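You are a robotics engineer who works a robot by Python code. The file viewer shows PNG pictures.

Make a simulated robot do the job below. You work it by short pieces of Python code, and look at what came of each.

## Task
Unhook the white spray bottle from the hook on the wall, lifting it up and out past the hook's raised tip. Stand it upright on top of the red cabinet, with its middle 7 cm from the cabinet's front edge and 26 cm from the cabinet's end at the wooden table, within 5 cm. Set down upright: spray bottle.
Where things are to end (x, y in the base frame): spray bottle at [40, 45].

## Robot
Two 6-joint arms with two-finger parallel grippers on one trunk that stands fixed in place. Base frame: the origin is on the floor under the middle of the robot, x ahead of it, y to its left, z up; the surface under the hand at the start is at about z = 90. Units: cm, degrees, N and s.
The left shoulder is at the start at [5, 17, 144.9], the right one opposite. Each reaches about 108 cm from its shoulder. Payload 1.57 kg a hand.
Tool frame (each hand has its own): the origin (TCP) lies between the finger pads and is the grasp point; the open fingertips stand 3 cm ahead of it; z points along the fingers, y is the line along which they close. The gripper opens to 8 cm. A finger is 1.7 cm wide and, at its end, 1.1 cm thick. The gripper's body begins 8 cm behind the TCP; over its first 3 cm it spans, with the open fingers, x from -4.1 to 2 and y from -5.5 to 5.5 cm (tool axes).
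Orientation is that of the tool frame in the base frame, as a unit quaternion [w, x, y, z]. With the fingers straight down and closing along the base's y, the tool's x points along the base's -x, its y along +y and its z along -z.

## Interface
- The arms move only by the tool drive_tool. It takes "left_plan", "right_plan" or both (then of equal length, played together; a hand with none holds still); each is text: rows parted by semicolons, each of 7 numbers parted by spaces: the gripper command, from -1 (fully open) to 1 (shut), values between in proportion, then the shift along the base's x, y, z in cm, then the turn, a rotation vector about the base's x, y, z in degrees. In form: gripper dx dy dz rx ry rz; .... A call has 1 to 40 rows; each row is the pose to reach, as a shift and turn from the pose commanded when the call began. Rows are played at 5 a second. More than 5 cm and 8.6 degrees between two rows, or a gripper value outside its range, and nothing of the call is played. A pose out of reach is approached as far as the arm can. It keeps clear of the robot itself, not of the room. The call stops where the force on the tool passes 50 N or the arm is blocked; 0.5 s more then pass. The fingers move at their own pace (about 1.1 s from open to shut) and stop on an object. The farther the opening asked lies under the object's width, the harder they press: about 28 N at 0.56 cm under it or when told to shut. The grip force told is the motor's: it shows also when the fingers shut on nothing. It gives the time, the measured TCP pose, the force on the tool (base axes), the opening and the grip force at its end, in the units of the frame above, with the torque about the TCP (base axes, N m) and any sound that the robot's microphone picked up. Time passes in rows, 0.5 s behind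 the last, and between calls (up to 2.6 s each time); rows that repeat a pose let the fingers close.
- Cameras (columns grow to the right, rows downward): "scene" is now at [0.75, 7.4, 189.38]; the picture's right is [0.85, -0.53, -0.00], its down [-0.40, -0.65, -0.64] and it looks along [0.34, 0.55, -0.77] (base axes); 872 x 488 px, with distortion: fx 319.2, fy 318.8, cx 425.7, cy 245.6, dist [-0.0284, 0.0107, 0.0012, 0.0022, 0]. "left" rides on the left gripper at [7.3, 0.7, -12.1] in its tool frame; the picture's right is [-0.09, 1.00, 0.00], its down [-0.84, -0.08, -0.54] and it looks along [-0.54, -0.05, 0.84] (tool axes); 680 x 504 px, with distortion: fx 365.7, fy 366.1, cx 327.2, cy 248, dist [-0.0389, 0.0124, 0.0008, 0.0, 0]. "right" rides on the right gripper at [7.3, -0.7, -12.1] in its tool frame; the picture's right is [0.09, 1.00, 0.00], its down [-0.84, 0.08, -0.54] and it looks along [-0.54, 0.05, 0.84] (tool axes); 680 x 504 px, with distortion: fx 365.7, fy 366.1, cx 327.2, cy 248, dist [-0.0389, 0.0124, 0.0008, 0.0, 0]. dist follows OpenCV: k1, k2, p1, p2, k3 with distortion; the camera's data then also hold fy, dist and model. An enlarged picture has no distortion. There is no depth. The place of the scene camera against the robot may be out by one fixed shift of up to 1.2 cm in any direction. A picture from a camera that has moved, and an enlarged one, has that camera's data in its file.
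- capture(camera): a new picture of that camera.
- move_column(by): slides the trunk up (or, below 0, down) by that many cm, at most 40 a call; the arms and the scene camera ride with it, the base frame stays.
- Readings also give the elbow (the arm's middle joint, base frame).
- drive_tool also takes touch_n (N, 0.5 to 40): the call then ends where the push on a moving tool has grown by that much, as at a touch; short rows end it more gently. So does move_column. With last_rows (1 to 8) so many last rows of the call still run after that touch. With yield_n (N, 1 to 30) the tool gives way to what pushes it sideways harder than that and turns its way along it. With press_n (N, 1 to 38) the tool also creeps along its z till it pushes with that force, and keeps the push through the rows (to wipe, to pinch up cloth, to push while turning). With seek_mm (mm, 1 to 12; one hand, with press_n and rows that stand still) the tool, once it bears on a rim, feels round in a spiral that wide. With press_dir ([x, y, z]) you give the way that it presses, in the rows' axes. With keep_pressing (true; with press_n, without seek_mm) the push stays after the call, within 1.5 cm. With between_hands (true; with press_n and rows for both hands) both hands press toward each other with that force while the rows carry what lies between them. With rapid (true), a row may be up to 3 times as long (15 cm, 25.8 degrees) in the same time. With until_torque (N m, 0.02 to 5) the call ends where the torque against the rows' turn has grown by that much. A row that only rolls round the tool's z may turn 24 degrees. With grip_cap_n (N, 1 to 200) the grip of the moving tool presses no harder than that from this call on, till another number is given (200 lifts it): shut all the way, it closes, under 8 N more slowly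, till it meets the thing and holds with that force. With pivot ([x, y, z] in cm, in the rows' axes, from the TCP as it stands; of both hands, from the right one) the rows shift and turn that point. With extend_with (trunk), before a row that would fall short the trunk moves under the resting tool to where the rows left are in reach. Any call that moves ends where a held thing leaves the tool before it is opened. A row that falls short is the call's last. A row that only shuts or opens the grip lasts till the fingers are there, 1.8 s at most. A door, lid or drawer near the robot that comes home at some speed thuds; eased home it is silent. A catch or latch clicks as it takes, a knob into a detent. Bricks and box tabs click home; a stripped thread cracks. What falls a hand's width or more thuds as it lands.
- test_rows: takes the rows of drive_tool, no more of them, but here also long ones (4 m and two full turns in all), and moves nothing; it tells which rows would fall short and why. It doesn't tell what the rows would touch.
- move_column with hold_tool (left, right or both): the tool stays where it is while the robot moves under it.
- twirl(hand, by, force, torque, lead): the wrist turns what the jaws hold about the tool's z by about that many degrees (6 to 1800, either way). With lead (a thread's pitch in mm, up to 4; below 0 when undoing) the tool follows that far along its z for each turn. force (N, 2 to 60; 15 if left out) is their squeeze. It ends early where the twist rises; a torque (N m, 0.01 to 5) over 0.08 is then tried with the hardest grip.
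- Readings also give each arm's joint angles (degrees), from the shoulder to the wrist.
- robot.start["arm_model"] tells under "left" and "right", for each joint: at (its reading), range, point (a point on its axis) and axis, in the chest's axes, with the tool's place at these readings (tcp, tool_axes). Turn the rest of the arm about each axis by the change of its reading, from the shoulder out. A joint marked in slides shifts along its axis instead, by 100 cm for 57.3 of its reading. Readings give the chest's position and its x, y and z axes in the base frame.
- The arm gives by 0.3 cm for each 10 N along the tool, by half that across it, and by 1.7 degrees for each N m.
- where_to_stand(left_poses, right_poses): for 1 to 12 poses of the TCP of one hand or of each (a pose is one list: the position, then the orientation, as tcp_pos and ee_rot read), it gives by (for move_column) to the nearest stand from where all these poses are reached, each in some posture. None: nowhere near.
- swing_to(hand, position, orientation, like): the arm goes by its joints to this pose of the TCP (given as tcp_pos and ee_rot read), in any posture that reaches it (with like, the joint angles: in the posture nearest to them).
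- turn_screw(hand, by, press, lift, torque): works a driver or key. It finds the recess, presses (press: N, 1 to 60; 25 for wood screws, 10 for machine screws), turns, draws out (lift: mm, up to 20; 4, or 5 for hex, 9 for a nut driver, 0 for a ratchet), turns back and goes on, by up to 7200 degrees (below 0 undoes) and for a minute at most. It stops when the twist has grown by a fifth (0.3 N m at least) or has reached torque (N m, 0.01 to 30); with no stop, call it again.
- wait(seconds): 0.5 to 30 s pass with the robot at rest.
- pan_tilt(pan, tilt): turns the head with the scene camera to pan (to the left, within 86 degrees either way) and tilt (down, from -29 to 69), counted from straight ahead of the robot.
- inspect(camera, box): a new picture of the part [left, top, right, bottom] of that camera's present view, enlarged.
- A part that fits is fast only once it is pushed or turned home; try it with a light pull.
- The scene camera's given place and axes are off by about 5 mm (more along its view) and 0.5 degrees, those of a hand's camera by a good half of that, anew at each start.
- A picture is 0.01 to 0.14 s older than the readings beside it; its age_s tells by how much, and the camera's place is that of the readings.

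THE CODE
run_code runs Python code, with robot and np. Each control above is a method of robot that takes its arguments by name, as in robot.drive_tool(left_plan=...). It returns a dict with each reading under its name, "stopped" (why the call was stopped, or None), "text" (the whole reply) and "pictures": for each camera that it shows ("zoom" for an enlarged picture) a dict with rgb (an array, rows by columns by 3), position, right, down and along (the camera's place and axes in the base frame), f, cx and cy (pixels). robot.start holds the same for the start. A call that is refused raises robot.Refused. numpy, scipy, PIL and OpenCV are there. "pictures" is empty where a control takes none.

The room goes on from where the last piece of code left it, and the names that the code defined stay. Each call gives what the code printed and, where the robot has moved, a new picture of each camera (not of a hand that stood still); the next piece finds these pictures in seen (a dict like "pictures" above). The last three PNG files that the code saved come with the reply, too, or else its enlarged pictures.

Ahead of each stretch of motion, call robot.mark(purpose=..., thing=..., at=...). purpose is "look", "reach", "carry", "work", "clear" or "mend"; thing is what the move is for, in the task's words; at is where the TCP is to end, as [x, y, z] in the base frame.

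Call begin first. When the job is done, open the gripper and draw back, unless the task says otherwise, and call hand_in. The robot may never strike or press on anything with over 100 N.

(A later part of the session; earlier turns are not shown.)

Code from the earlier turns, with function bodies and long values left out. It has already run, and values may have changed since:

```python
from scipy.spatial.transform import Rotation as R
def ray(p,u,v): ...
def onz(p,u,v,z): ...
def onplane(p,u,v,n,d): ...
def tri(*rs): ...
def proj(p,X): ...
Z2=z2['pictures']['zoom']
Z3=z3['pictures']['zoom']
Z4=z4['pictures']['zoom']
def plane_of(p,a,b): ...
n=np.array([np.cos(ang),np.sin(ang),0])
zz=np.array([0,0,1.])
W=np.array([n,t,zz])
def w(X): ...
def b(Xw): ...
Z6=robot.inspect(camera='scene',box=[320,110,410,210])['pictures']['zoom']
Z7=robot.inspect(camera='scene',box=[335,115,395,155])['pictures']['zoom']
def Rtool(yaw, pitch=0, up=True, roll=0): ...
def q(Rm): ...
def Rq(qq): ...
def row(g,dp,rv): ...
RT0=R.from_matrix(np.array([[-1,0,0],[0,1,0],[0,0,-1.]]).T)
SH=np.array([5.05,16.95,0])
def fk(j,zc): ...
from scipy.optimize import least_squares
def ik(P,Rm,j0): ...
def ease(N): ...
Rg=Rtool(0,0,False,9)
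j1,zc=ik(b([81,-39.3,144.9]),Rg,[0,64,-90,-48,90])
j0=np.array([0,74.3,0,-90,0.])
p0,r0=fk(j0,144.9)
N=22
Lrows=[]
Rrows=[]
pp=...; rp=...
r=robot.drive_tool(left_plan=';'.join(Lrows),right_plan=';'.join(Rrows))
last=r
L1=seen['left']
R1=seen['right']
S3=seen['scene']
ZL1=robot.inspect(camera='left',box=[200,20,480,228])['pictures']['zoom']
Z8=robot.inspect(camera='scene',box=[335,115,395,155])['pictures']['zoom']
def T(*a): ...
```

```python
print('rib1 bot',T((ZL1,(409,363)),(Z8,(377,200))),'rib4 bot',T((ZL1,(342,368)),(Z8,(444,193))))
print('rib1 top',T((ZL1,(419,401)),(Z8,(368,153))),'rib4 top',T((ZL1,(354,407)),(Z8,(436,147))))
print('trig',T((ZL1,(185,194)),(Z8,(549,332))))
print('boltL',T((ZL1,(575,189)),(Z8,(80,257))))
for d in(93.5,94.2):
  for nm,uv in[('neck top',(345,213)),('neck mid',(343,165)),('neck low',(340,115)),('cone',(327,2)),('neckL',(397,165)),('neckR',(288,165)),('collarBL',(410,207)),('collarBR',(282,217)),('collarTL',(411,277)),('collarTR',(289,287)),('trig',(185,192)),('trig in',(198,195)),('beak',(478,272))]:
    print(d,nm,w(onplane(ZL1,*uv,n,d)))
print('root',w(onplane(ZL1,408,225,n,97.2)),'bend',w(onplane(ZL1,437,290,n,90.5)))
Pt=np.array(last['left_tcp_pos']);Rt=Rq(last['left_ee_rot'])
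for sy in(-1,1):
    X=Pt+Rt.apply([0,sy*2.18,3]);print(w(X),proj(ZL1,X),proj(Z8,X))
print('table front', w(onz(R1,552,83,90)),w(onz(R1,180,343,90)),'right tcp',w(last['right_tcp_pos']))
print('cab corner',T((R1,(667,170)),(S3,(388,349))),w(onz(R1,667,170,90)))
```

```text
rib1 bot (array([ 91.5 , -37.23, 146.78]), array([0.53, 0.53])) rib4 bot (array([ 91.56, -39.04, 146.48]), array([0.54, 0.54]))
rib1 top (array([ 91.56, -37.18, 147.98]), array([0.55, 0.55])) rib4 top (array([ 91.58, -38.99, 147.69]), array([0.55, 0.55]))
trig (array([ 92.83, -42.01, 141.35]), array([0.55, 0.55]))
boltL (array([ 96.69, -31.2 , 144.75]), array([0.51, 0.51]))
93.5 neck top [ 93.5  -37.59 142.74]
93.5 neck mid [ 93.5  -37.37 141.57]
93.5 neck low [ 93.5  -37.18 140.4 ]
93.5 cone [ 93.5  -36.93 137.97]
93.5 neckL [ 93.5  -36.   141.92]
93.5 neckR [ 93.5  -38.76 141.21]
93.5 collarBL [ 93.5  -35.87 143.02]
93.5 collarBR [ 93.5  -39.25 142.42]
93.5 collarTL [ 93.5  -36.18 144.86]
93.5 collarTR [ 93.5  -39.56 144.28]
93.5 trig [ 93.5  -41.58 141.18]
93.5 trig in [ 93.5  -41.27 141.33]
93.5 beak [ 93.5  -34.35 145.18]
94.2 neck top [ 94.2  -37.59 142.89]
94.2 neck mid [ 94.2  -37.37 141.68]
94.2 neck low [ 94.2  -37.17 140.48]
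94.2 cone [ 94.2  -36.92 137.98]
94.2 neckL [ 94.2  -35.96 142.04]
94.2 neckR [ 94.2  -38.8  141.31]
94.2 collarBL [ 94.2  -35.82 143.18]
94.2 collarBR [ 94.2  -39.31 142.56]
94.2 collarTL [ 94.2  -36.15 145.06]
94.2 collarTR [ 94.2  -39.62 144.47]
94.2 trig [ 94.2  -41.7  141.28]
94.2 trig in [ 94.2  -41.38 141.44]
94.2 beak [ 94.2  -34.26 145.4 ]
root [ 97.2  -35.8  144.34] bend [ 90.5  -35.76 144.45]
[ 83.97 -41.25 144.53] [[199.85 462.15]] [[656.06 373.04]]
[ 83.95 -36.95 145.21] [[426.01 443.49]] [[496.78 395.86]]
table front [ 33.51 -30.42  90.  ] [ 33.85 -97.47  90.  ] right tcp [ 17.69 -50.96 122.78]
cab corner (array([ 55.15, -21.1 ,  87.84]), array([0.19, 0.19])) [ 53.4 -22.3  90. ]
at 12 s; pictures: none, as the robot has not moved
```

```python
def cur(r=None):
    r=r or last
    P=np.array(r['left_tcp_pos']);Rm=Rq(r['left_ee_rot']);return P,Rm,P[2]-22*Rm.apply([0,0,1])[2]
from scipy.optimize import brentq
def fitpitch(Rn,z,zw):
    f=lambda a: zw+22*(Rn*R.from_euler('y',a,degrees=True)).apply([0,0,1])[2]-z
    return Rn*R.from_euler('y',brentq(f,-45,45),degrees=True)
def plan(poses,P0,R0): return ';'.join(row(g,p-P0,(r_*R0.inv()).as_rotvec(degrees=True)) for g,p,r_ in poses)
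P0,R0,zw=cur();print(zw)
P1=b([86,-37.25,141.1])
poses=[]
for e in ease(8):
    p=P0+(P1-P0)*e;poses.append((-0.1+0.1*min(1,e*30),p,fitpitch(R0,p[2],zw)))
pl=plan(poses,P0,R0);tt=robot.test_rows(left_plan=pl)['text'];print(tt)
if 'every row' in tt:
    robot.mark(purpose='reach',thing='white spray bottle',at=[float(v) for v in b([92.6,-37.25,141.1])])
    last=robot.drive_tool(left_plan=pl);print(last['text']);print(w(last['left_tcp_pos']))
    ZL2=robot.inspect(camera='left',box=[190,110,490,333])['pictures']['zoom']
    Z9=robot.inspect(camera='scene',box=[335,117,395,162])['pictures']['zoom']
```

```text
144.86258234309514
every row is in reach
t: 14.0
left_tcp_pos: [87.4, 33.55, 140.99]
left_ee_rot: [0.573, -0.242, 0.725, 0.297]
left_wrist_force: [-1.3, 0.1, -0.6]
left_moment: [0.01, 0.0, 0.0]
left_width: 3.99
left_grasp_force: 0.0
left_joint angles: [0.8, 0.0, 6.9, 8.8, -76.4, -45.7, 71.4]
left_elbow: [61.88, 17.67, 144.88]
right_tcp_pos: [48.3, -24.02, 122.78]
right_ee_rot: [0.0, 0.0, 1.0, 0.0]
right_wrist_force: [0.2, 0.4, -0.2]
right_moment: [0.03, 0.01, 0.0]
right_width: 8.03
right_grasp_force: 0.0
right_joint angles: [9.2, 0.0, 0.1, 2.1, 0.0, -90.1, -9.2]
right_elbow: [38.39, -22.34, 144.69]
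left joints allow a turn about the tool's z of: [240.0, -100.0]
trunk travel left (down, up): [-95.4, 1.6]
chest position: [0.06, 0.02, 144.81]
chest axes: [[1.0, 0.0, -0.0005], [0.0, 1.0, 0.0], [0.0005, 0.0, 1.0]]
head pan, tilt: [10.1, 45.1]
[ 85.92 -37.18 140.99]
at 14 s; pictures: scene, left, 061_zoom.png, 062_zoom.png
```

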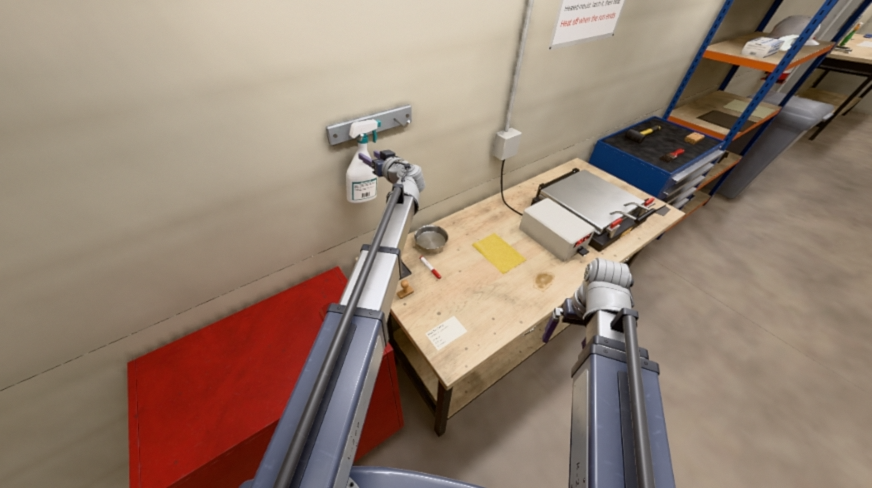

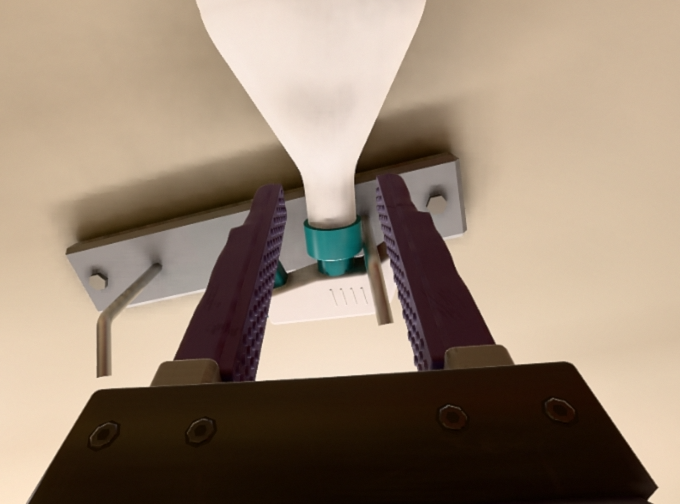

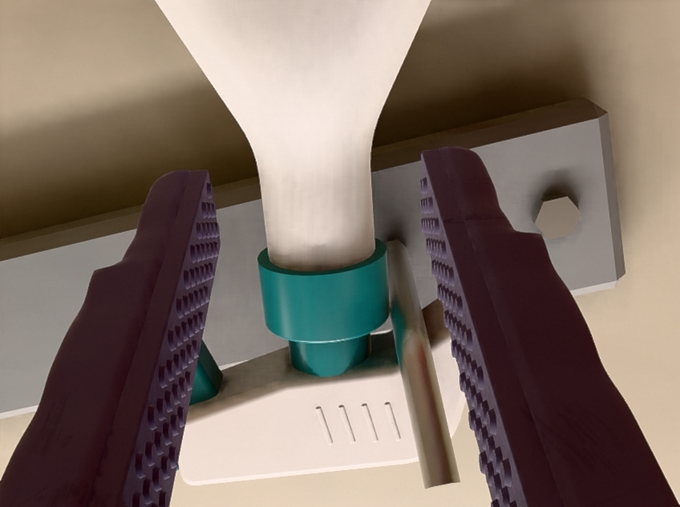

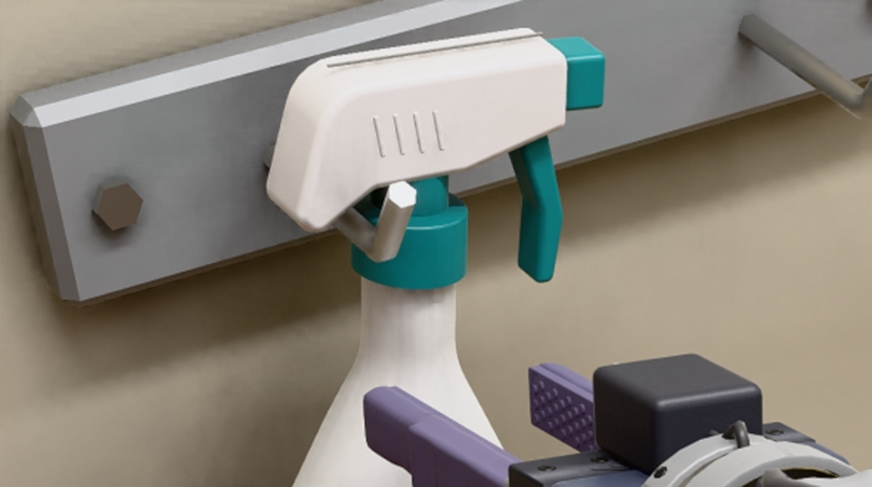

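```python
L2=seen['left']
def shifted(p,dw):
    p=dict(p);p['position']=np.array(p['position'])+b(dw);return p
Pt,Rt,zw=cur()
for sy in(-1,1):
    for sx in(-.8,.8):
        X=Pt+Rt.apply([sx,sy*2.13,3]);print(w(X),proj(ZL2,X),proj(Z9,X),proj(shifted(Z9,[0,1,0]),X))
for dw in([0,1,0],[0,1,-.3]):
  Z9s=shifted(Z9,dw)
  print('rib1',T((ZL2,(387,402)),(Z9s,(384,157))),T((ZL2,(387,402)),(ZL1,(409,363))))
  print('rib4',T((ZL2,(319,407)),(Z9s,(443,150))),T((ZL2,(319,407)),(ZL1,(342,368))))
  print('bolt',T((ZL2,(558,217)),(Z9s,(120,207))),T((ZL2,(558,217)),(ZL1,(575,189))))
  print('tip',T((ZL2,(442,485)),(Z9s,(402,194))))
  print('collar bottom centre',T((ZL2,(322,252)),(Z9s,(409,266))))
  print('collar top centre',T((ZL2,(327,318)),(Z9s,(411,214))))
  print('neck low centre',T((ZL2,(314,155)),(Z9s,(408,345))))
for d in(93.2,):
  for nm,uv in[('collarL',(258,257)),('collarR',(386,247)),('neckL',(262,205)),('neckR',(372,200)),('neckL low',(254,152)),('neckR low',(371,148)),('coneL',(155,1)),('coneR',(431,1))]:
    print(d,nm,w(onplane(ZL2,*uv,n,d)))
print('boltR',T((L2,(97,281)),(L1,(119,178))),'tipR',T((L2,(104,376)),(L1,(142,248))))
```

```text
[ 89.01 -39.33 140.94] [[223.28 247.03]] [[501.06 373.97]] [[531.65 364.35]]
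[ 88.74 -39.09 139.38] [[211.11 176.18]] [[504.46 428.67]] [[534.77 418.92]]
[ 89.01 -35.12 141.59] [[427.29 230.09]] [[366.04 394.5 ]] [[397.86 384.59]]
[ 88.74 -34.88 140.03] [[425.91 157.35]] [[370.7  450.23]] [[402.22 440.17]]
rib1 (array([ 91.71, -36.88, 146.87]), array([0.03, 0.03])) (array([ 90.02, -36.81, 145.93]), array([0.01, 0.01]))
rib4 (array([ 91.7 , -38.67, 146.59]), array([0.02, 0.02])) (array([ 89.97, -38.45, 145.64]), array([0.02, 0.02]))
bolt (array([ 97.13, -30.77, 144.84]), array([0.03, 0.03])) (array([ 94.55, -31.29, 143.92]), array([0., 0.]))
tip (array([ 88.39, -35.92, 147.38]), array([0.06, 0.06]))
collar bottom centre (array([ 92.99, -37.66, 142.83]), array([0.03, 0.03]))
collar top centre (array([ 92.67, -37.89, 144.53]), array([0.09, 0.09]))
neck low centre (array([ 93.13, -37.28, 140.36]), array([0.01, 0.01]))
rib1 (array([ 91.45, -36.82, 146.7 ]), array([0.08, 0.08])) (array([ 90.02, -36.81, 145.93]), array([0.01, 0.01]))
rib4 (array([ 91.43, -38.59, 146.43]), array([0.06, 0.06])) (array([ 89.97, -38.45, 145.64]), array([0.02, 0.02]))
bolt (array([ 96.88, -30.76, 144.71]), array([0.05, 0.05])) (array([ 94.55, -31.29, 143.92]), array([0., 0.]))
tip (array([ 88.17, -35.87, 147.2 ]), array([0.11, 0.11]))
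collar bottom centre (array([ 92.68, -37.59, 142.71]), array([0.08, 0.08]))
collar top centre (array([ 92.38, -37.82, 144.39]), array([0.13, 0.13]))
neck low centre (array([ 92.8 , -37.21, 140.27]), array([0.07, 0.07]))
93.2 collarL [ 93.2  -39.39 142.65]
93.2 collarR [ 93.2  -36.05 143.18]
93.2 neckL [ 93.2  -38.91 141.31]
93.2 neckR [ 93.2  -36.13 141.86]
93.2 neckL low [ 93.2  -38.74 139.94]
93.2 neckR low [ 93.2  -35.87 140.55]
93.2 coneL [ 93.2  -40.04 135.96]
93.2 coneR [ 93.2  -33.77 137.53]
boltR (array([ 95.68, -55.74, 144.09]), array([0.06, 0.06])) tipR (array([ 87.52, -51.22, 146.57]), array([0.08, 0.08]))
at 14 s; pictures: none, as the robot has not moved
```

```python
P0,R0,zw=cur()
P1=b([92.6,-37.42,141.4])
poses=[]
for e in ease(9):
    p=P0+(P1-P0)*e;poses.append((0,p,fitpitch(R0,p[2],zw)))
poses+=[(1,)+poses[-1][1:]]*2
pl=plan(poses,P0,R0);tt=robot.test_rows(left_plan=pl)['text'];print(tt)
if 'every row' in tt:
    robot.mark(purpose='reach',thing='white spray bottle',at=[float(v) for v in P1])
    last=robot.drive_tool(left_plan=pl);print(last['text']);print(w(last['left_tcp_pos']))
    ZL3=robot.inspect(camera='left',box=[170,130,510,383])['pictures']['zoom']
    Z10=robot.inspect(camera='scene',box=[320,110,410,210])['pictures']['zoom']
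    Z11=robot.inspect(camera='scene',box=[335,117,395,162])['pictures']['zoom']
```

```text
every row is in reach
t: 17.2
left_tcp_pos: [92.53, 38.02, 141.43]
left_ee_rot: [0.577, -0.239, 0.72, 0.302]
left_wrist_force: [1.0, 0.5, -0.7]
left_mean force: [-0.53, 0.3, 0.2]
left_moment: [-0.01, 0.01, -0.04]
left_width: 2.97
left_grasp_force: 27.9
left_joint angles: [4.3, 0.0, 8.4, 10.2, -77.0, -42.3, 71.0]
left_elbow: [67.1, 21.62, 144.85]
right_tcp_pos: [48.3, -24.01, 122.78]
right_ee_rot: [0.0, 0.0, 1.0, 0.0]
right_wrist_force: [0.9, 0.5, 0.9]
right_mean force: [0.28, 0.15, -0.11]
right_moment: [0.03, 0.01, -0.02]
right_width: 8.03
right_grasp_force: 0.1
right_joint angles: [9.2, 0.0, 0.1, 2.1, 0.0, -90.1, -9.2]
right_elbow: [38.39, -22.34, 144.69]
left joints allow a turn about the tool's z of: [240.0, -100.0]
trunk travel left (down, up): [-95.4, 1.6]
chest position: [0.06, 0.04, 144.81]
chest axes: [[1.0, 0.0, -0.0005], [0.0, 1.0, -0.0001], [0.0005, 0.0001, 1.0]]
head pan, tilt: [10.1, 45.1]
[ 92.71 -37.58 141.43]
at 17 s; pictures: scene, left, 066_zoom.png, 067_zoom.png, 068_zoom.png
```

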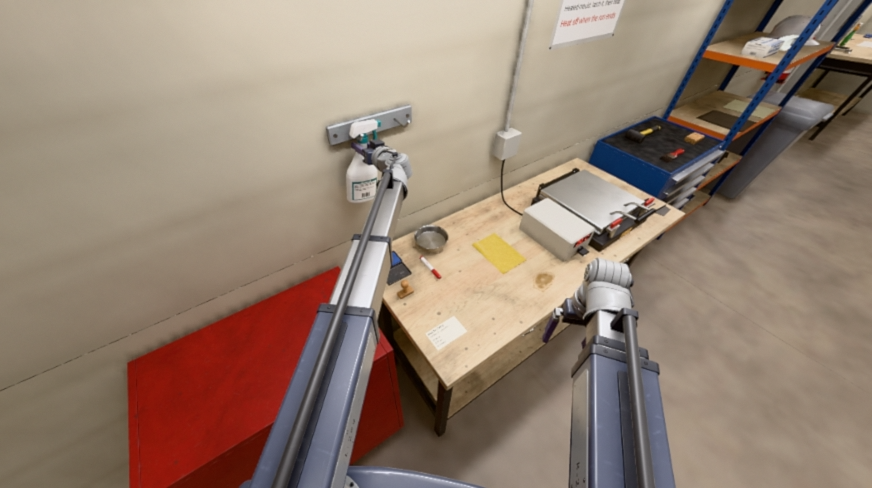

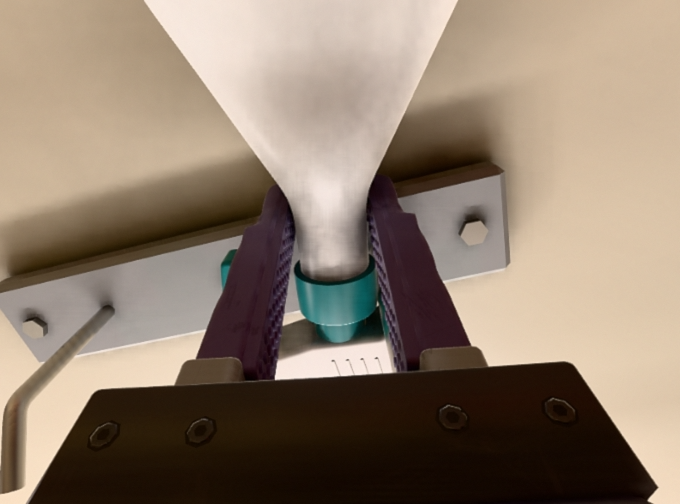

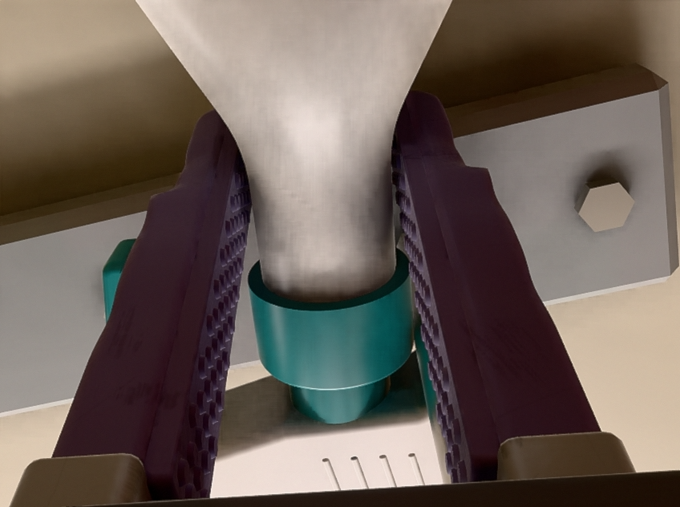

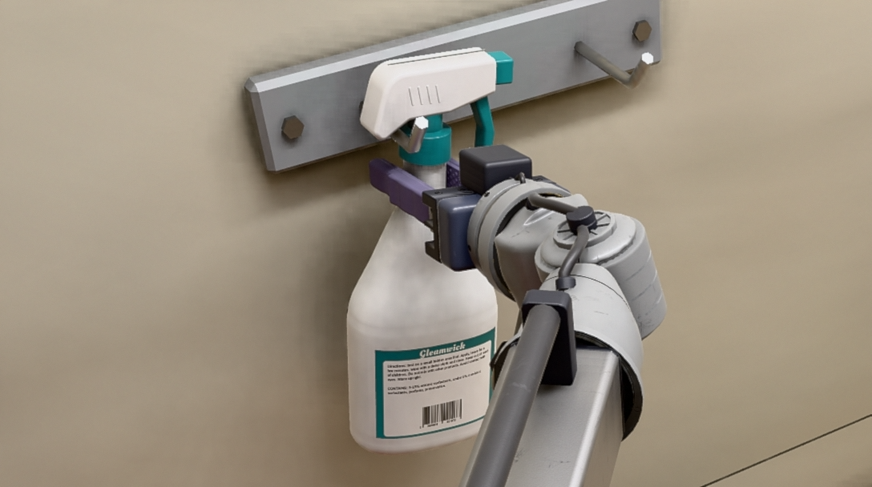

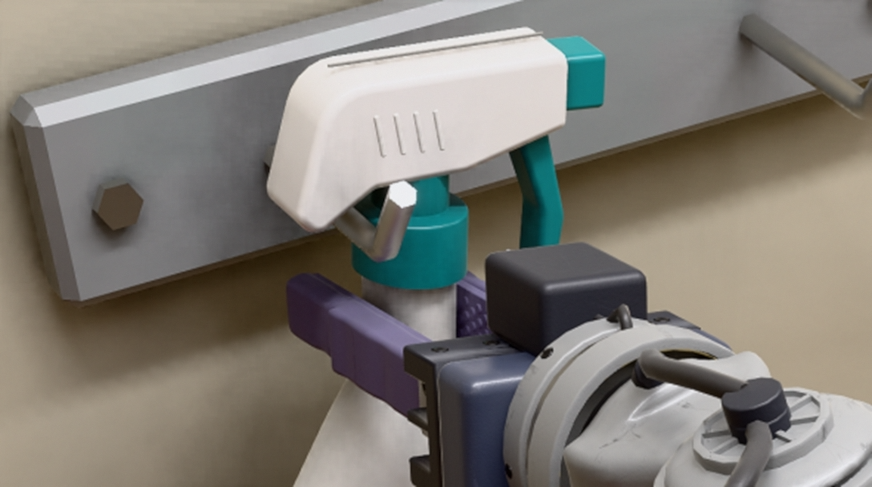

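```python
Pg,Rg_,zw=cur();Z11s=shifted(Z11,[0,1,-.1]);Z10s=shifted(Z10,[0,1,-.1])
for nm,uv in[('botL',(351,432)),('botR',(494,412)),('shL',(348,312)),('shR',(497,298))]: print(nm,w(onplane(Z10s,*uv,n,93)))
th=np.radians(8.5);O=np.array([93,-37.55,141.43]);A=np.array([0,-np.sin(th),np.cos(th)]);U=np.array([0,np.cos(th),np.sin(th)]);Nn=np.array([1.,0,0])
for nm,uv in[('beak rear',(303,219)),('beak',(316,231)),('notch',(368,190)),('under',(462,167)),('reartop',(320,115))]:
    X=w(onplane(Z11s,*uv,n,91.7));print(nm,X,(X-O)@U,(X-O)@A)
for nm,uv,d in[('bend',(380,250),90.5),('tip',(402,194),88.3),('root',(272,160),97.3)]:
    X=w(onplane(Z11s,*uv,n,d));print(nm,X,(X-O)@U,(X-O)@A)
def seg(a,b_,k=15): return np.linspace(a,b_,k)
out=np.vstack([seg([-2,4.5],[1.4,4.5]),seg([1.4,4.5],[3.2,3.3]),seg([3.2,3.3],[3.7,3.6]),seg([3.7,3.6],[3,7])])
parts={'head':np.array([O+U*u+A*h+Nn*k for u,h in out for k in np.linspace(-1.35,1.35,10)]),
 'collar':np.array([O+A*h+1.7*(U*np.cos(a)+Nn*np.sin(a)) for h in np.linspace(1.45,3.15,8) for a in np.linspace(-np.pi,np.pi,41)]),
 'finger':np.array([w(Pg+Rg_.apply([x,y,z])) for z in np.linspace(-8,3,45) for x in np.linspace(-1,1,7) for y in np.linspace(1.5,2.8 if z>1.2 else 3.4,8)]),
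 'palm':np.array([w(Pg+Rg_.apply([x,y,-8])) for x in np.linspace(-4.1,2,15) for y in np.linspace(-5.5,5.5,23)])}
bottom=np.array([O-A*19+Nn*3.1])
hook=np.vstack([seg([97.3,-35.85,144.75],[90.5,-35.85,144.75],40),seg([90.5,-35.85,144.75],[88.3,-35.87,147.3],20)])
from scipy.spatial.distance import cdist
def clear(p,Rm):
    o={}
    mv=lambda X:(W@((Rm*Rg_.inv()).apply(X@W-Pg)+p).T).T
    for k,X in parts.items(): o[k]=round(cdist(mv(X),hook).min()-.4,2)
    o['wall']=round(98.3-mv(bottom)[0,0],2);o['beakz']=round(mv(parts['head'])[:,2].min(),2)
    return o
way=[(0,0,0),(-.05,-.15,.15),(-.15,-.45,.42),(-.35,-.95,.78),(-.6,-1.6,1.15),(-.95,-2.3,1.55),(-1.5,-2.8,2.1),(-2.3,-3.05,2.75),(-3.4,-3.2,3.3),(-4.9,-3.25,3.6),(-6.8,-3.25,3.6),(-9,-3.1,3.3)]
for d in way:
    p=Pg+b(d);print(d,clear(p,fitpitch(Rg_,p[2],zw)))
```

```text
botL [ 93.   -28.96 124.21]
botR [ 93.   -40.09 121.39]
shL [ 93.   -30.51 133.52]
shR [ 93.   -41.48 130.75]
beak rear [ 91.7  -34.15 145.67] 3.9858593093290535 3.6895753419738218
beak [ 91.7  -34.47 145.22] 3.603368557079064 3.2959686019378736
notch [ 91.7  -36.21 145.96] 1.997741553268561 4.284507378360819
under [ 91.7  -39.15 145.85] -0.9251580175128956 4.6106147791505006
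reartop [ 91.7  -35.16 148.42] 3.4010110987522797 6.559136637964201
bend [ 90.5  -35.8  144.77] 2.22151408248129 3.049482603196184
tip [ 88.3  -35.81 147.31] 2.5930688597772162 5.559914441042901
root [ 97.3  -35.63 144.81] 2.4034520960981514 3.061613318979513
(0, 0, 0) {'head': np.float64(0.4), 'collar': np.float64(0.09), 'finger': np.float64(1.23), 'palm': np.float64(2.48), 'wall': np.float64(2.2), 'beakz': np.float64(145.17)}
(-0.05, -0.15, 0.15) {'head': np.float64(0.46), 'collar': np.float64(0.2), 'finger': np.float64(1.09), 'palm': np.float64(2.57), 'wall': np.float64(2.12), 'beakz': np.float64(145.31)}
(-0.15, -0.45, 0.42) {'head': np.float64(0.57), 'collar': np.float64(0.46), 'finger': np.float64(0.82), 'palm': np.float64(2.73), 'wall': np.float64(1.98), 'beakz': np.float64(145.57)}
(-0.35, -0.95, 0.78) {'head': np.float64(0.76), 'collar': np.float64(0.9), 'finger': np.float64(0.46), 'palm': np.float64(3.03), 'wall': np.float64(1.86), 'beakz': np.float64(145.91)}
(-0.6, -1.6, 1.15) {'head': np.float64(1.01), 'collar': np.float64(1.49), 'finger': np.float64(0.1), 'palm': np.float64(3.4), 'wall': np.float64(1.79), 'beakz': np.float64(146.26)}
(-0.95, -2.3, 1.55) {'head': np.float64(1.27), 'collar': np.float64(2.14), 'finger': np.float64(0.46), 'palm': np.float64(3.87), 'wall': np.float64(1.79), 'beakz': np.float64(146.63)}
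(-1.5, -2.8, 2.1) {'head': np.float64(1.46), 'collar': np.float64(2.68), 'finger': np.float64(0.87), 'palm': np.float64(4.54), 'wall': np.float64(1.87), 'beakz': np.float64(147.15)}
(-2.3, -3.05, 2.75) {'head': np.float64(1.48), 'collar': np.float64(2.94), 'finger': np.float64(1.01), 'palm': np.float64(5.45), 'wall': np.float64(2.12), 'beakz': np.float64(147.76)}
(-3.4, -3.2, 3.3) {'head': np.float64(1.83), 'collar': np.float64(3.04), 'finger': np.float64(1.08), 'palm': np.float64(6.61), 'wall': np.float64(2.75), 'beakz': np.float64(148.27)}
(-4.9, -3.25, 3.6) {'head': np.float64(2.26), 'collar': np.float64(3.13), 'finger': np.float64(1.34), 'palm': np.float64(8.13), 'wall': np.float64(4.0), 'beakz': np.float64(148.55)}
(-6.8, -3.25, 3.6) {'head': np.float64(2.68), 'collar': np.float64(3.62), 'finger': np.float64(1.91), 'palm': np.float64(10.02), 'wall': np.float64(5.9), 'beakz': np.float64(148.55)}
(-9, -3.1, 3.3) {'head': np.float64(3.87), 'collar': np.float64(4.74), 'finger': np.float64(2.54), 'palm': np.float64(12.2), 'wall': np.float64(8.35), 'beakz': np.float64(148.27)}
at 17 s; pictures: none, as the robot has not moved
```

```python
way=[(-.05,-.12,.12),(-.15,-.4,.35),(-.35,-.9,.58),(-.6,-1.55,.75),(-.95,-2.25,1.15),(-1.45,-2.8,1.85),(-2.2,-3.05,2.65),(-3.3,-3.2,3.25),(-4.7,-3.25,3.5),(-6.3,-3.25,3.5),(-7.8,-3.2,3.4),(-8.9,-3.1,3.2),(-9.4,-3.0,3.1)]
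poses=[]
for d in way:
    p=Pg+b(d);r_=fitpitch(Rg_,p[2],zw);poses.append((1,p,r_));c=clear(p,r_);print(d,min(c.values()))
pl=plan(poses,Pg,Rg_);tt=robot.test_rows(left_plan=pl)['text'];print(tt)
if 'every row' in tt:
    robot.mark(purpose='carry',thing='white spray bottle',at=[float(v) for v in poses[-1][1]])
    last=robot.drive_tool(left_plan=pl);print(last['text']);print(w(last['left_tcp_pos']))
    ZL4=robot.inspect(camera='left',box=[170,130,510,383])['pictures']['zoom']
    Z12=robot.inspect(camera='scene',box=[320,110,440,230])['pictures']['zoom']
```

```text
(-0.05, -0.12, 0.12) 0.17
(-0.15, -0.4, 0.35) 0.42
(-0.35, -0.9, 0.58) 0.57
(-0.6, -1.55, 0.75) 0.45
(-0.95, -2.25, 1.15) 0.56
(-1.45, -2.8, 1.85) 0.9
(-2.2, -3.05, 2.65) 1.02
(-3.3, -3.2, 3.25) 1.08
(-4.7, -3.25, 3.5) 1.32
(-6.3, -3.25, 3.5) 1.75
(-7.8, -3.2, 3.4) 2.09
(-8.9, -3.1, 3.2) 2.53
(-9.4, -3.0, 3.1) 2.79
every row is in reach
t: 20.4
left_tcp_pos: [87.9, 29.35, 144.57]
left_ee_rot: [0.63, -0.217, 0.676, 0.315]
left_wrist_force: [0.5, 0.2, -7.9]
left_moment: [-0.11, -0.01, 0.03]
left_width: 2.97
left_grasp_force: 28.1
left_joint angles: [-2.6, 0.0, 6.9, 8.7, -89.5, -46.9, 80.8]
left_elbow: [62.15, 14.17, 145.15]
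right_tcp_pos: [48.55, -24.11, 122.77]
right_ee_rot: [0.0, 0.0, 1.0, 0.0]
right_wrist_force: [-0.9, 0.3, 0.6]
right_moment: [0.02, -0.02, -0.02]
right_width: 8.03
right_grasp_force: 0.0
right_joint angles: [9.2, 0.0, 0.1, 2.1, 0.0, -90.1, -9.2]
right_elbow: [38.25, -22.68, 144.94]
left joints allow a turn about the tool's z of: [250.0, -90.0]
trunk travel left (down, up): [-95.4, 1.6]
chest position: [0.19, 0.05, 144.81]
chest axes: [[1.0, 0.0, -0.0012], [0.0, 1.0, -0.0002], [0.0012, 0.0002, 1.0]]
head pan, tilt: [10.1, 45.1]
[ 83.34 -40.53 144.57]
at 20 s; pictures: scene, left, 072_zoom.png, 073_zoom.png
```

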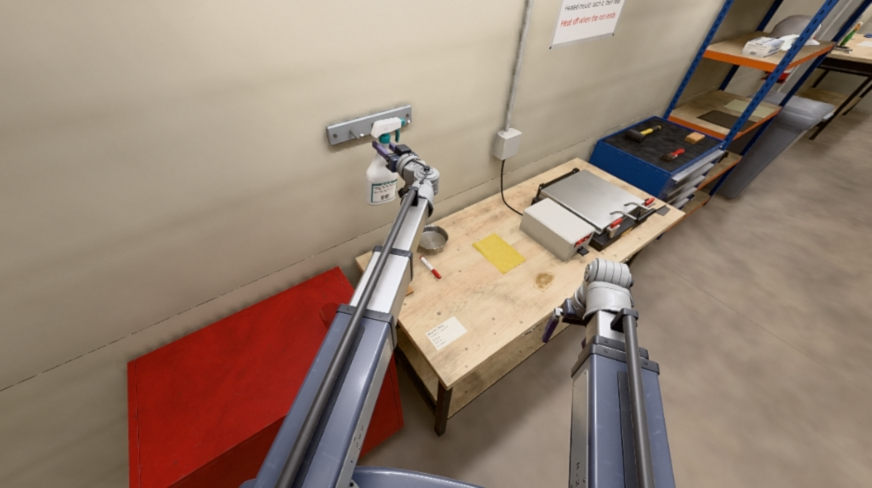

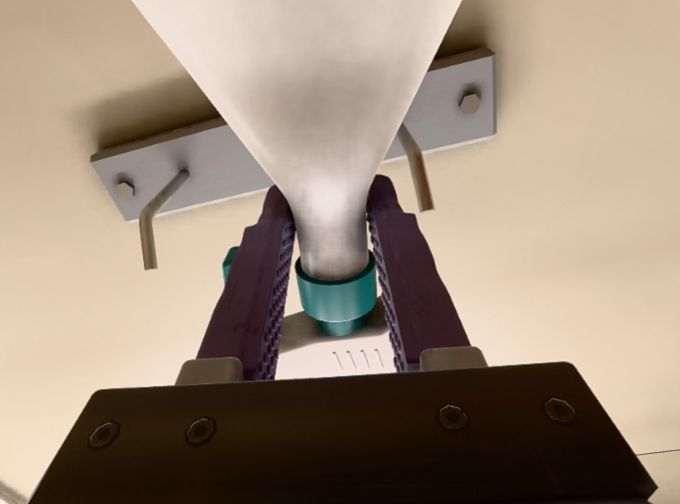

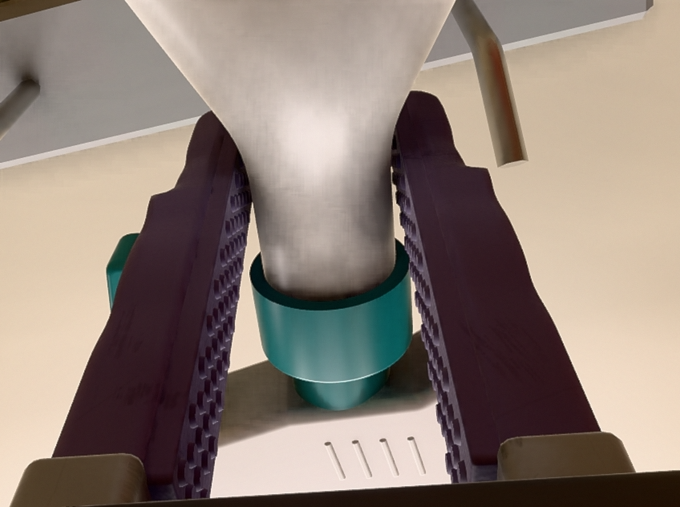

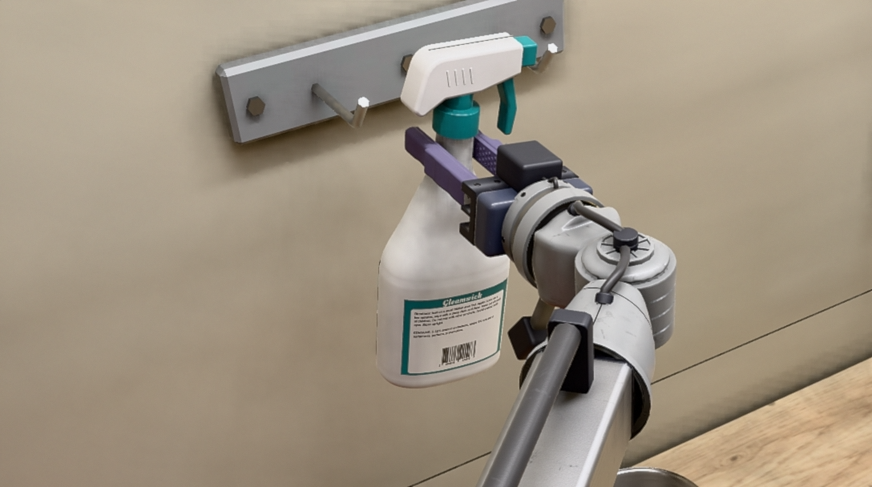

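```python
Pc,Rc,zw=cur()
sh=[0,1,-.1]
Z12s=shifted(Z12,sh)
feat={}
feat['rib1b']=tri(ray(ZL3,413,455),ray(Z11s,384,157))[0]
feat['rib4b']=tri(ray(ZL3,325,460),ray(Z11s,443,150))[0]
feat['labTL']=onplane(Z10s,376,351,n,90.5);feat['labBL']=onplane(Z10s,378,438,n,90.5)
feat['barTL']=onplane(Z10s,423,408,n,90);feat['barTR']=onplane(Z10s,461,400,n,90)
for k,v in feat.items(): print(k,w(v))
ft={k:Rg_.inv().apply(v-Pg) for k,v in feat.items()}
ax_t=Rg_.inv().apply(b(A));O_t=Rg_.inv().apply(b(O)-Pg)
def fitslip(obs,Pc,Rc):
    def f(x):
        Rr_=R.from_rotvec(x[:3],degrees=True)
        e=[(proj(p,Pc+Rc.apply(Rr_.apply(ft[k]-O_t)+O_t+x[3:]))[0]-uv) for k,p,uv in obs]
        return np.r_[np.concatenate(e),x[3:]*[5,20,5],x[2]*.5,x[0]*.5]
    o=least_squares(f,np.zeros(6));return o.x,o.fun
x,e=fitslip([('rib1b',ZL4,(412,438)),('rib4b',ZL4,(328,443)),('rib1b',Z12s,(450,87)),('rib4b',Z12s,(473,84)),('labTL',Z12s,(404,300)),('labBL',Z12s,(401,374)),('barTL',Z12s,(442,348)),('barTR',Z12s,(476,340))],Pc,Rc)
print(x,e)
ax_now=R.from_rotvec(x[:3],degrees=True).apply(ax_t);print(ax_t,ax_now,np.degrees(np.arcsin(ax_now[1:])),w(Rc.apply(ax_now)))
print('moment',w(last['left_moment']))
# cabinet, with the hand cameras and corrected scene
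for nm,Sx,s_ in[('first',Z2,[0,1.6,.55])]:
    Zs=shifted(Sx,s_);print('cab back corner',T((Zs,(675,134)),(Z4,(555,294))),'table',T((Zs,(724,145)),(Z4,(396,420))))
    for uv in [(675,134),(120,277),(472,358),(675,230),(586,252)]: print(uv,w(onz(Zs,*uv,90)))
    print('cup top',w(onplane(Zs,598,218,n,71.7)))
print(w(onz(R1,667,170,90)))
```

```text
rib1b [ 91.72 -36.79 146.75]
rib4b [ 91.76 -38.62 146.46]
labTL [ 90.5  -31.05 131.6 ]
labBL [ 90.5  -29.99 124.79]
barTL [ 90.   -33.46 126.24]
barTR [ 90.   -36.37 125.75]
[ 0.14  4.83 -0.27  0.03 -0.05  0.09] [ 0.2   0.13 -0.43  0.28 -1.24  0.19 -1.01 -0.04  0.89  0.13  0.66 -0.37
 -0.13  0.12 -1.6   0.7   0.16 -0.95  0.46 -0.13  0.07]
[-0.99  0.01 -0.15] [-1.    0.02 -0.07] [ 0.94 -4.01] [-0.06 -0.14  0.99]
moment [-0.09  0.07  0.03]
cab back corner (array([ 98.5 , -20.66,  89.19]), array([0.05, 0.05])) table (array([ 98.76, -28.47,  88.58]), array([0.19, 0.19]))
(675, 134) [ 97.68 -20.44  90.  ]
(120, 277) [52.57 54.56 90.  ]
(472, 358) [52.48  4.9  90.  ]
(675, 230) [ 79.01 -20.58  90.  ]
(586, 252) [72.17 -8.28 90.  ]
cup top [71.7  -8.08 99.28]
[ 53.4 -22.3  90. ]
at 20 s; pictures: none, as the robot has not moved
```

```python
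Pc,Rc,zw=cur()
def upright(yaw,ax):
    Rn=Rtool(yaw,0,False,0);a=Rn.apply(ax);v=np.cross(a,zz)
    return R.from_rotvec(v/np.linalg.norm(v)*np.arcsin(np.linalg.norm(v)))*Rn
Rp=upright(62,ax_now)
Pp=np.array([40.1,45.1,0])-Rp.apply(O_t);Pp[2]=zw+22*Rp.apply([0,0,1])[2]
ja,_=ik(Pc,Rc,[-2.6,67,-89,-47,81]);jb,_=ik(Pp,Rp,[9,42,-88,-97,90]);print(ja,jb,Pp)
poses=[]
for e in ease(22):
    p,r_=fk(ja+(jb-ja)*e,zw);poses.append((1,p,r_));print(w(p),w(r_.apply(ax_now)),min(clear(p,r_).values()))
pl=plan(poses,Pc,Rc);tt=robot.test_rows(left_plan=pl)['text'];print(tt)
if 'every row' in tt:
    robot.mark(purpose='carry',thing='white spray bottle',at=[float(Pp[0]),float(Pp[1]),109.3])
    last=robot.drive_tool(left_plan=pl);print(last['text']);print(w(last['left_tcp_pos']))
    ZL5=robot.inspect(camera='left',box=[170,130,510,383])['pictures']['zoom']
    Z13=robot.inspect(camera='scene',box=[170,215,330,375])['pictures']['zoom']
```

```text
[ -2.54  67.19 -89.38 -46.91  80.81] [  9.38  41.92 -85.96 -97.04  89.56] [ 40.2   44.83 143.2 ]
[ 83.3  -40.27 144.56] [-0.06 -0.14  0.99] 2.59
[ 83.19 -39.48 144.55] [-0.06 -0.13  0.99] 2.32
[ 82.98 -38.19 144.52] [-0.05 -0.13  0.99] 2.43
[ 82.67 -36.44 144.48] [-0.05 -0.13  0.99] 2.97
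[ 82.21 -34.25 144.43] [-0.04 -0.12  0.99] 4.17
[ 81.6  -31.69 144.36] [-0.03 -0.11  0.99] 5.4
[ 80.79 -28.82 144.28] [-0.02 -0.1   0.99] 7.44
[ 79.78 -25.73 144.2 ] [-0.02 -0.1   1.  ] 10.32
[ 78.56 -22.48 144.1 ] [-0.01 -0.09  1.  ] 13.69
[ 77.12 -19.18 144.  ] [-0.   -0.07  1.  ] 16.7
[ 75.5  -15.89 143.89] [ 0.   -0.06  1.  ] 18.6
[ 73.72 -12.7  143.79] [ 0.   -0.05  1.  ] 20.66
[ 71.83  -9.68 143.68] [ 0.01 -0.04  1.  ] 22.82
[ 69.89  -6.9  143.59] [ 0.01 -0.03  1.  ] 25.02
[ 67.96  -4.39 143.5 ] [ 0.01 -0.02  1.  ] 27.19
[ 66.12  -2.19 143.42] [ 0.01 -0.02  1.  ] 29.26
[ 64.43  -0.32 143.35] [ 0.   -0.01  1.  ] 31.15
[ 62.95   1.21 143.3 ] [ 0.   -0.01  1.  ] 32.8
[ 61.73   2.39 143.26] [ 0. -0.  1.] 34.14
[ 60.83   3.23 143.23] [ 0. -0.  1.] 35.14
[ 60.28   3.73 143.21] [ 0. -0.  1.] 35.75
[ 60.09   3.9  143.2 ] [ 0. -0.  1.] 35.96
every row is in reach
t: 25.1
left_tcp_pos: [40.12, 44.71, 143.32]
left_ee_rot: [-0.403, 0.58, -0.444, -0.551]
left_wrist_force: [-0.6, -0.6, -7.5]
left_moment: [-0.02, -0.02, 0.02]
left_width: 2.97
left_grasp_force: 28.2
left_joint angles: [9.1, 0.0, 0.1, 0.9, -86.1, -97.3, 89.3]
left_elbow: [36.28, 21.97, 144.79]
right_tcp_pos: [48.42, -24.06, 122.84]
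right_ee_rot: [0.0, 0.0, 1.0, 0.0]
right_wrist_force: [-0.6, -0.4, 0.4]
right_moment: [0.0, 0.02, 0.0]
right_width: 8.03
right_grasp_force: 0.1
right_joint angles: [9.2, 0.0, 0.1, 2.1, 0.0, -90.1, -9.2]
right_elbow: [38.25, -22.68, 144.94]
left joints allow a turn about the tool's z of: [260.0, -80.0]
trunk travel left (down, up): [-95.4, 1.6]
chest position: [0.01, -0.08, 144.77]
chest axes: [[1.0, 0.0, -0.0004], [0.0, 1.0, -0.0004], [0.0004, 0.0004, 1.0]]
head pan, tilt: [10.1, 45.1]
[ 59.95   3.87 143.32]
at 25 s; pictures: scene, left, 077_zoom.png, 078_zoom.png
```

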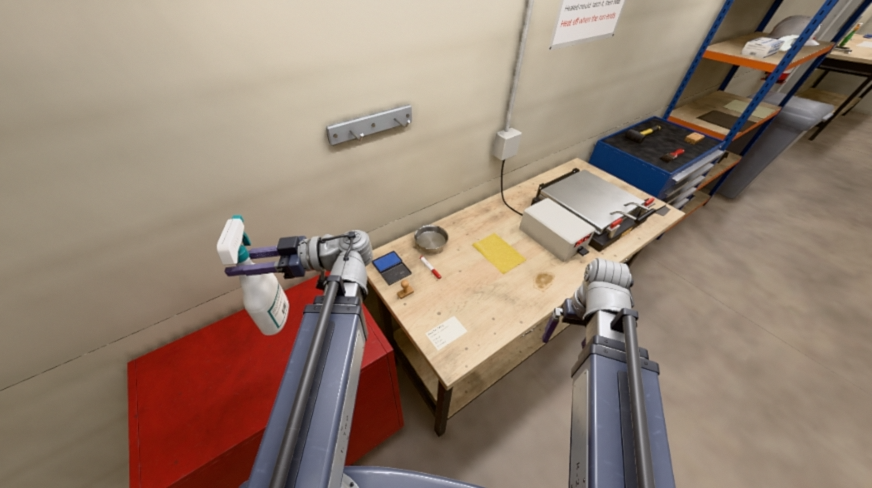

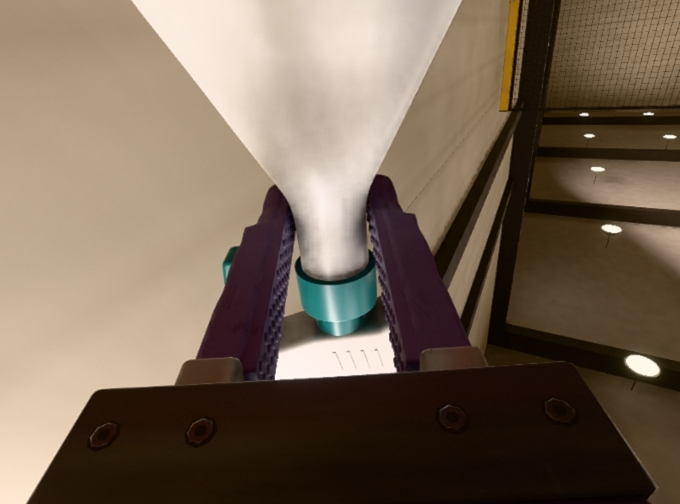

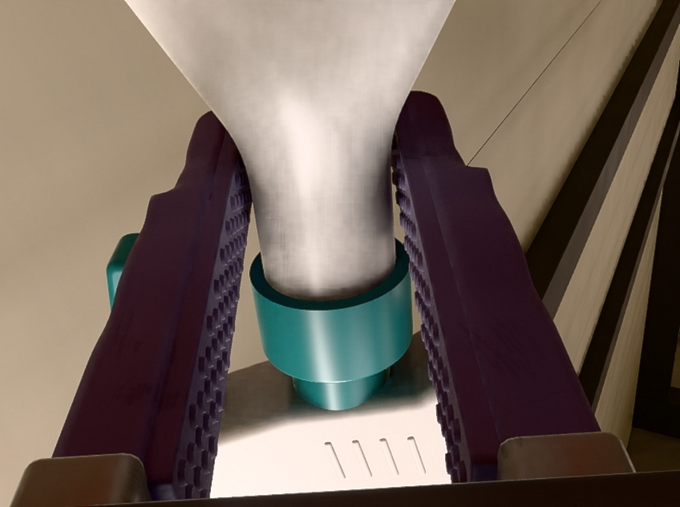

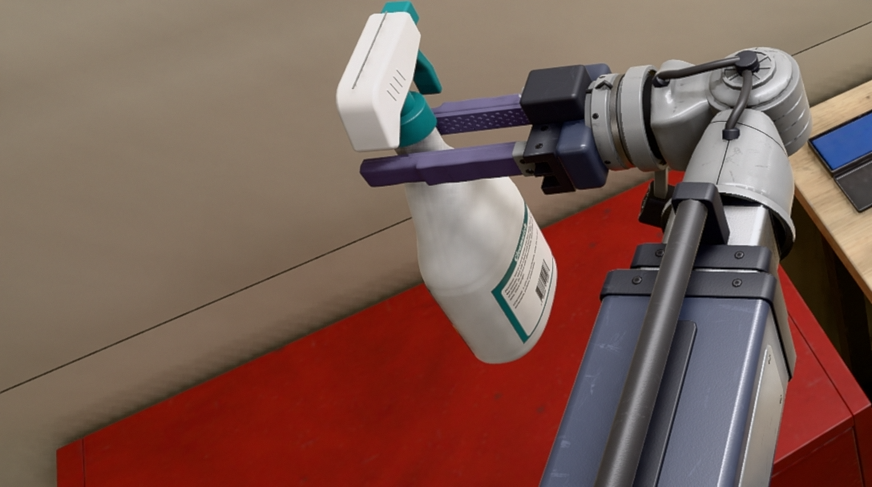

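```python
robot.mark(purpose='carry',thing='white spray bottle',at=[40.1,44.7,109.4])
r=robot.move_column(by=-30);print(r['stopped'],r['left_tcp_pos'],r['left_wrist_force'],r['right_wrist_force']);last=r
if r['stopped'] is None and r['left_wrist_force'][2]<-5:
    last=robot.move_column(by=-6.5,touch_n=4);print(last['text'])
Z14=robot.inspect(camera='scene',box=[170,215,330,375])['pictures']['zoom']
```

```text
None [40.21, 44.68, 113.33] [0.1, 0.2, -8.2] [1.0, -1.1, -0.7]
t: 32.1
left_tcp_pos: [40.28, 44.64, 109.25]
left_ee_rot: [-0.403, 0.58, -0.445, -0.551]
left_wrist_force: [0.5, 0.1, -8.2]
left_moment: [0.0, -0.02, 0.0]
left_width: 2.97
left_grasp_force: 28.0
left_joint angles: [9.0, 0.0, 0.1, 0.9, -86.1, -97.4, 89.2]
left_elbow: [36.42, 22.07, 110.91]
right_tcp_pos: [48.34, -23.87, 88.71]
right_ee_rot: [0.0, 0.0, 1.0, 0.0]
right_wrist_force: [-0.3, 0.1, 0.0]
right_moment: [-0.03, 0.01, 0.01]
right_width: 8.03
right_grasp_force: 0.0
right_joint angles: [9.1, 0.0, 0.2, 2.1, 0.0, -90.1, -9.1]
right_elbow: [38.28, -22.37, 110.82]
trunk travel left (down, up): [-61.4, 35.6]
chest position: [0.07, 0.04, 110.79]
chest axes: [[1.0, 0.0, -0.0006], [0.0, 1.0, -0.0007], [0.0006, 0.0007, 1.0]]
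head pan, tilt: [10.1, 45.1]
stopped: the force on the tool changed by as much as was asked; the commanded pose is now the measured one
at 32 s; pictures: scene, right, left, 082_zoom.png
```

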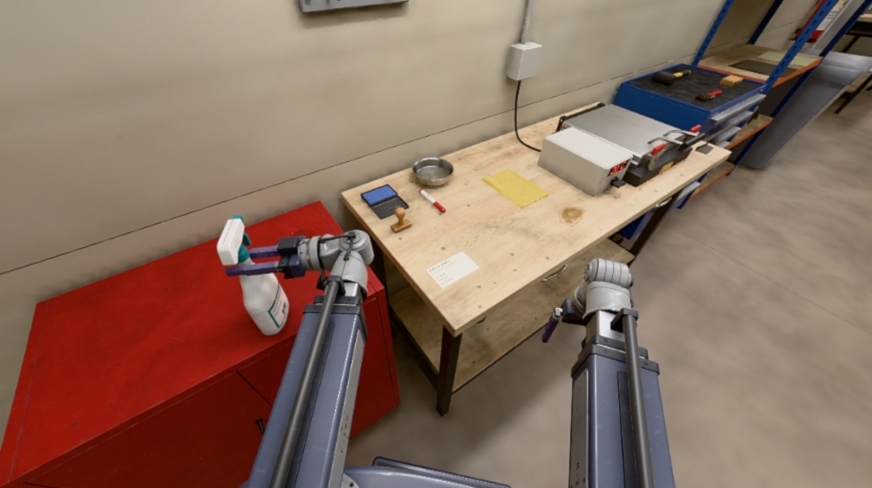

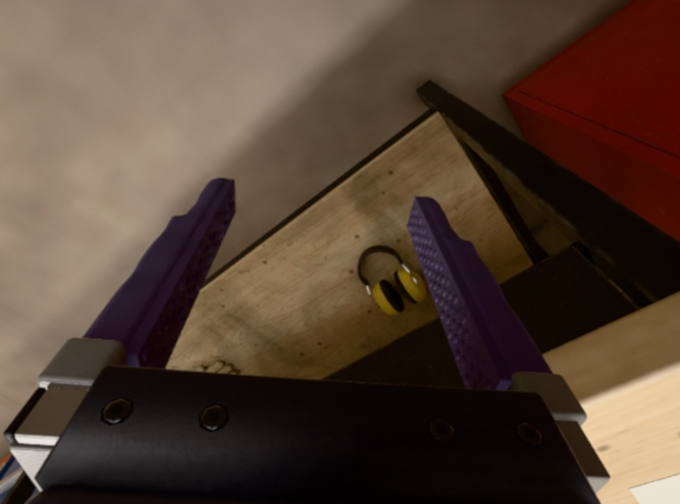

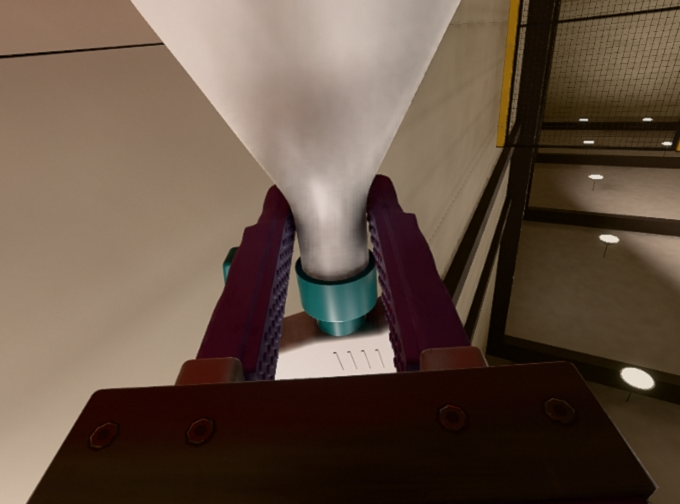

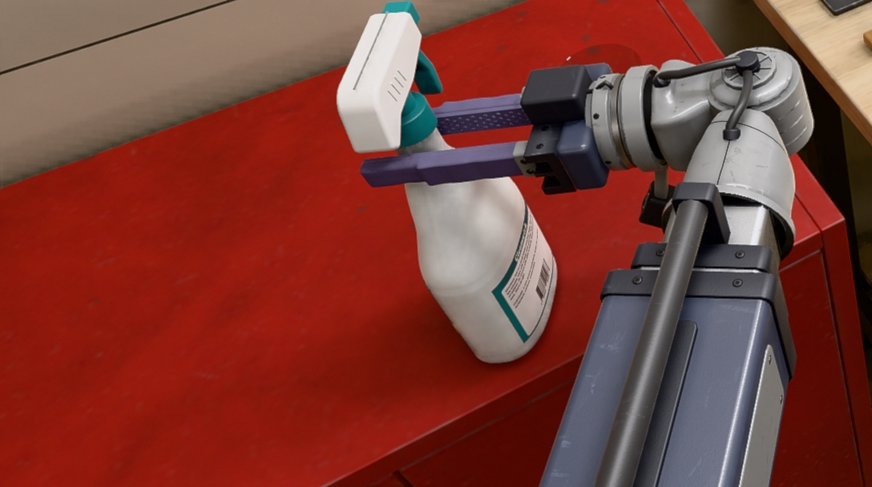

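```python
S4=seen['scene']
Pc,Rc,zw=cur()
for s_ in([0,0,0],[0,.7,0]):
    Zs=shifted(Z14,s_)
    print([w(onz(Zs,*uv,89.8)) for uv in[(330,484),(580,351),(843,217),(700,25),(500,362)]])
print('finger tip',proj(Z14,Pc+Rc.apply([-.85,1.6,3])),proj(shifted(Z14,[0,.7,0]),Pc+Rc.apply([-.85,1.6,3])))
print('axis',w(Pc+Rc.apply(O_t)))
last=robot.move_column(by=-0.3);print(last['text'])
```

```text
[array([52.8 , 18.84, 89.8 ]), array([53.17,  1.09, 89.8 ]), array([ 53.1 , -22.02,  89.8 ]), array([ 83.92, -21.87,  89.8 ]), array([55.7 ,  6.46, 89.8 ])]
[array([52.8 , 19.54, 89.8 ]), array([53.17,  1.79, 89.8 ]), array([ 53.1 , -21.32,  89.8 ]), array([ 83.92, -21.17,  89.8 ]), array([55.7 ,  7.16, 89.8 ])]
finger tip [[360.73 157.43]] [[372.48 152.79]]
axis [ 60.13   3.98 109.27]
t: 32.7
left_tcp_pos: [40.2, 44.51, 109.31]
left_ee_rot: [-0.406, 0.58, -0.44, -0.553]
left_wrist_force: [-1.7, -1.6, 3.1]
left_moment: [0.0, -0.09, -0.01]
left_width: 2.97
left_grasp_force: 27.6
left_joint angles: [9.0, 0.0, 0.1, 0.9, -86.5, -97.4, 89.5]
left_elbow: [36.27, 22.12, 110.84]
right_tcp_pos: [48.33, -23.95, 88.44]
right_ee_rot: [0.0, 0.0, 1.0, 0.0]
right_wrist_force: [-0.4, -0.4, -0.4]
right_moment: [0.0, 0.02, 0.0]
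right_width: 8.03
right_grasp_force: 0.0
right_joint angles: [9.1, 0.0, 0.2, 2.1, 0.0, -90.1, -9.1]
right_elbow: [38.46, -22.46, 110.64]
trunk travel left (down, up): [-61.1, 35.9]
chest position: [0.05, -0.13, 110.52]
chest axes: [[1.0, 0.0, 0.0003], [0.0, 1.0, 0.0004], [-0.0003, -0.0004, 1.0]]
head pan, tilt: [10.1, 45.1]
at 33 s; pictures: scene, left
```

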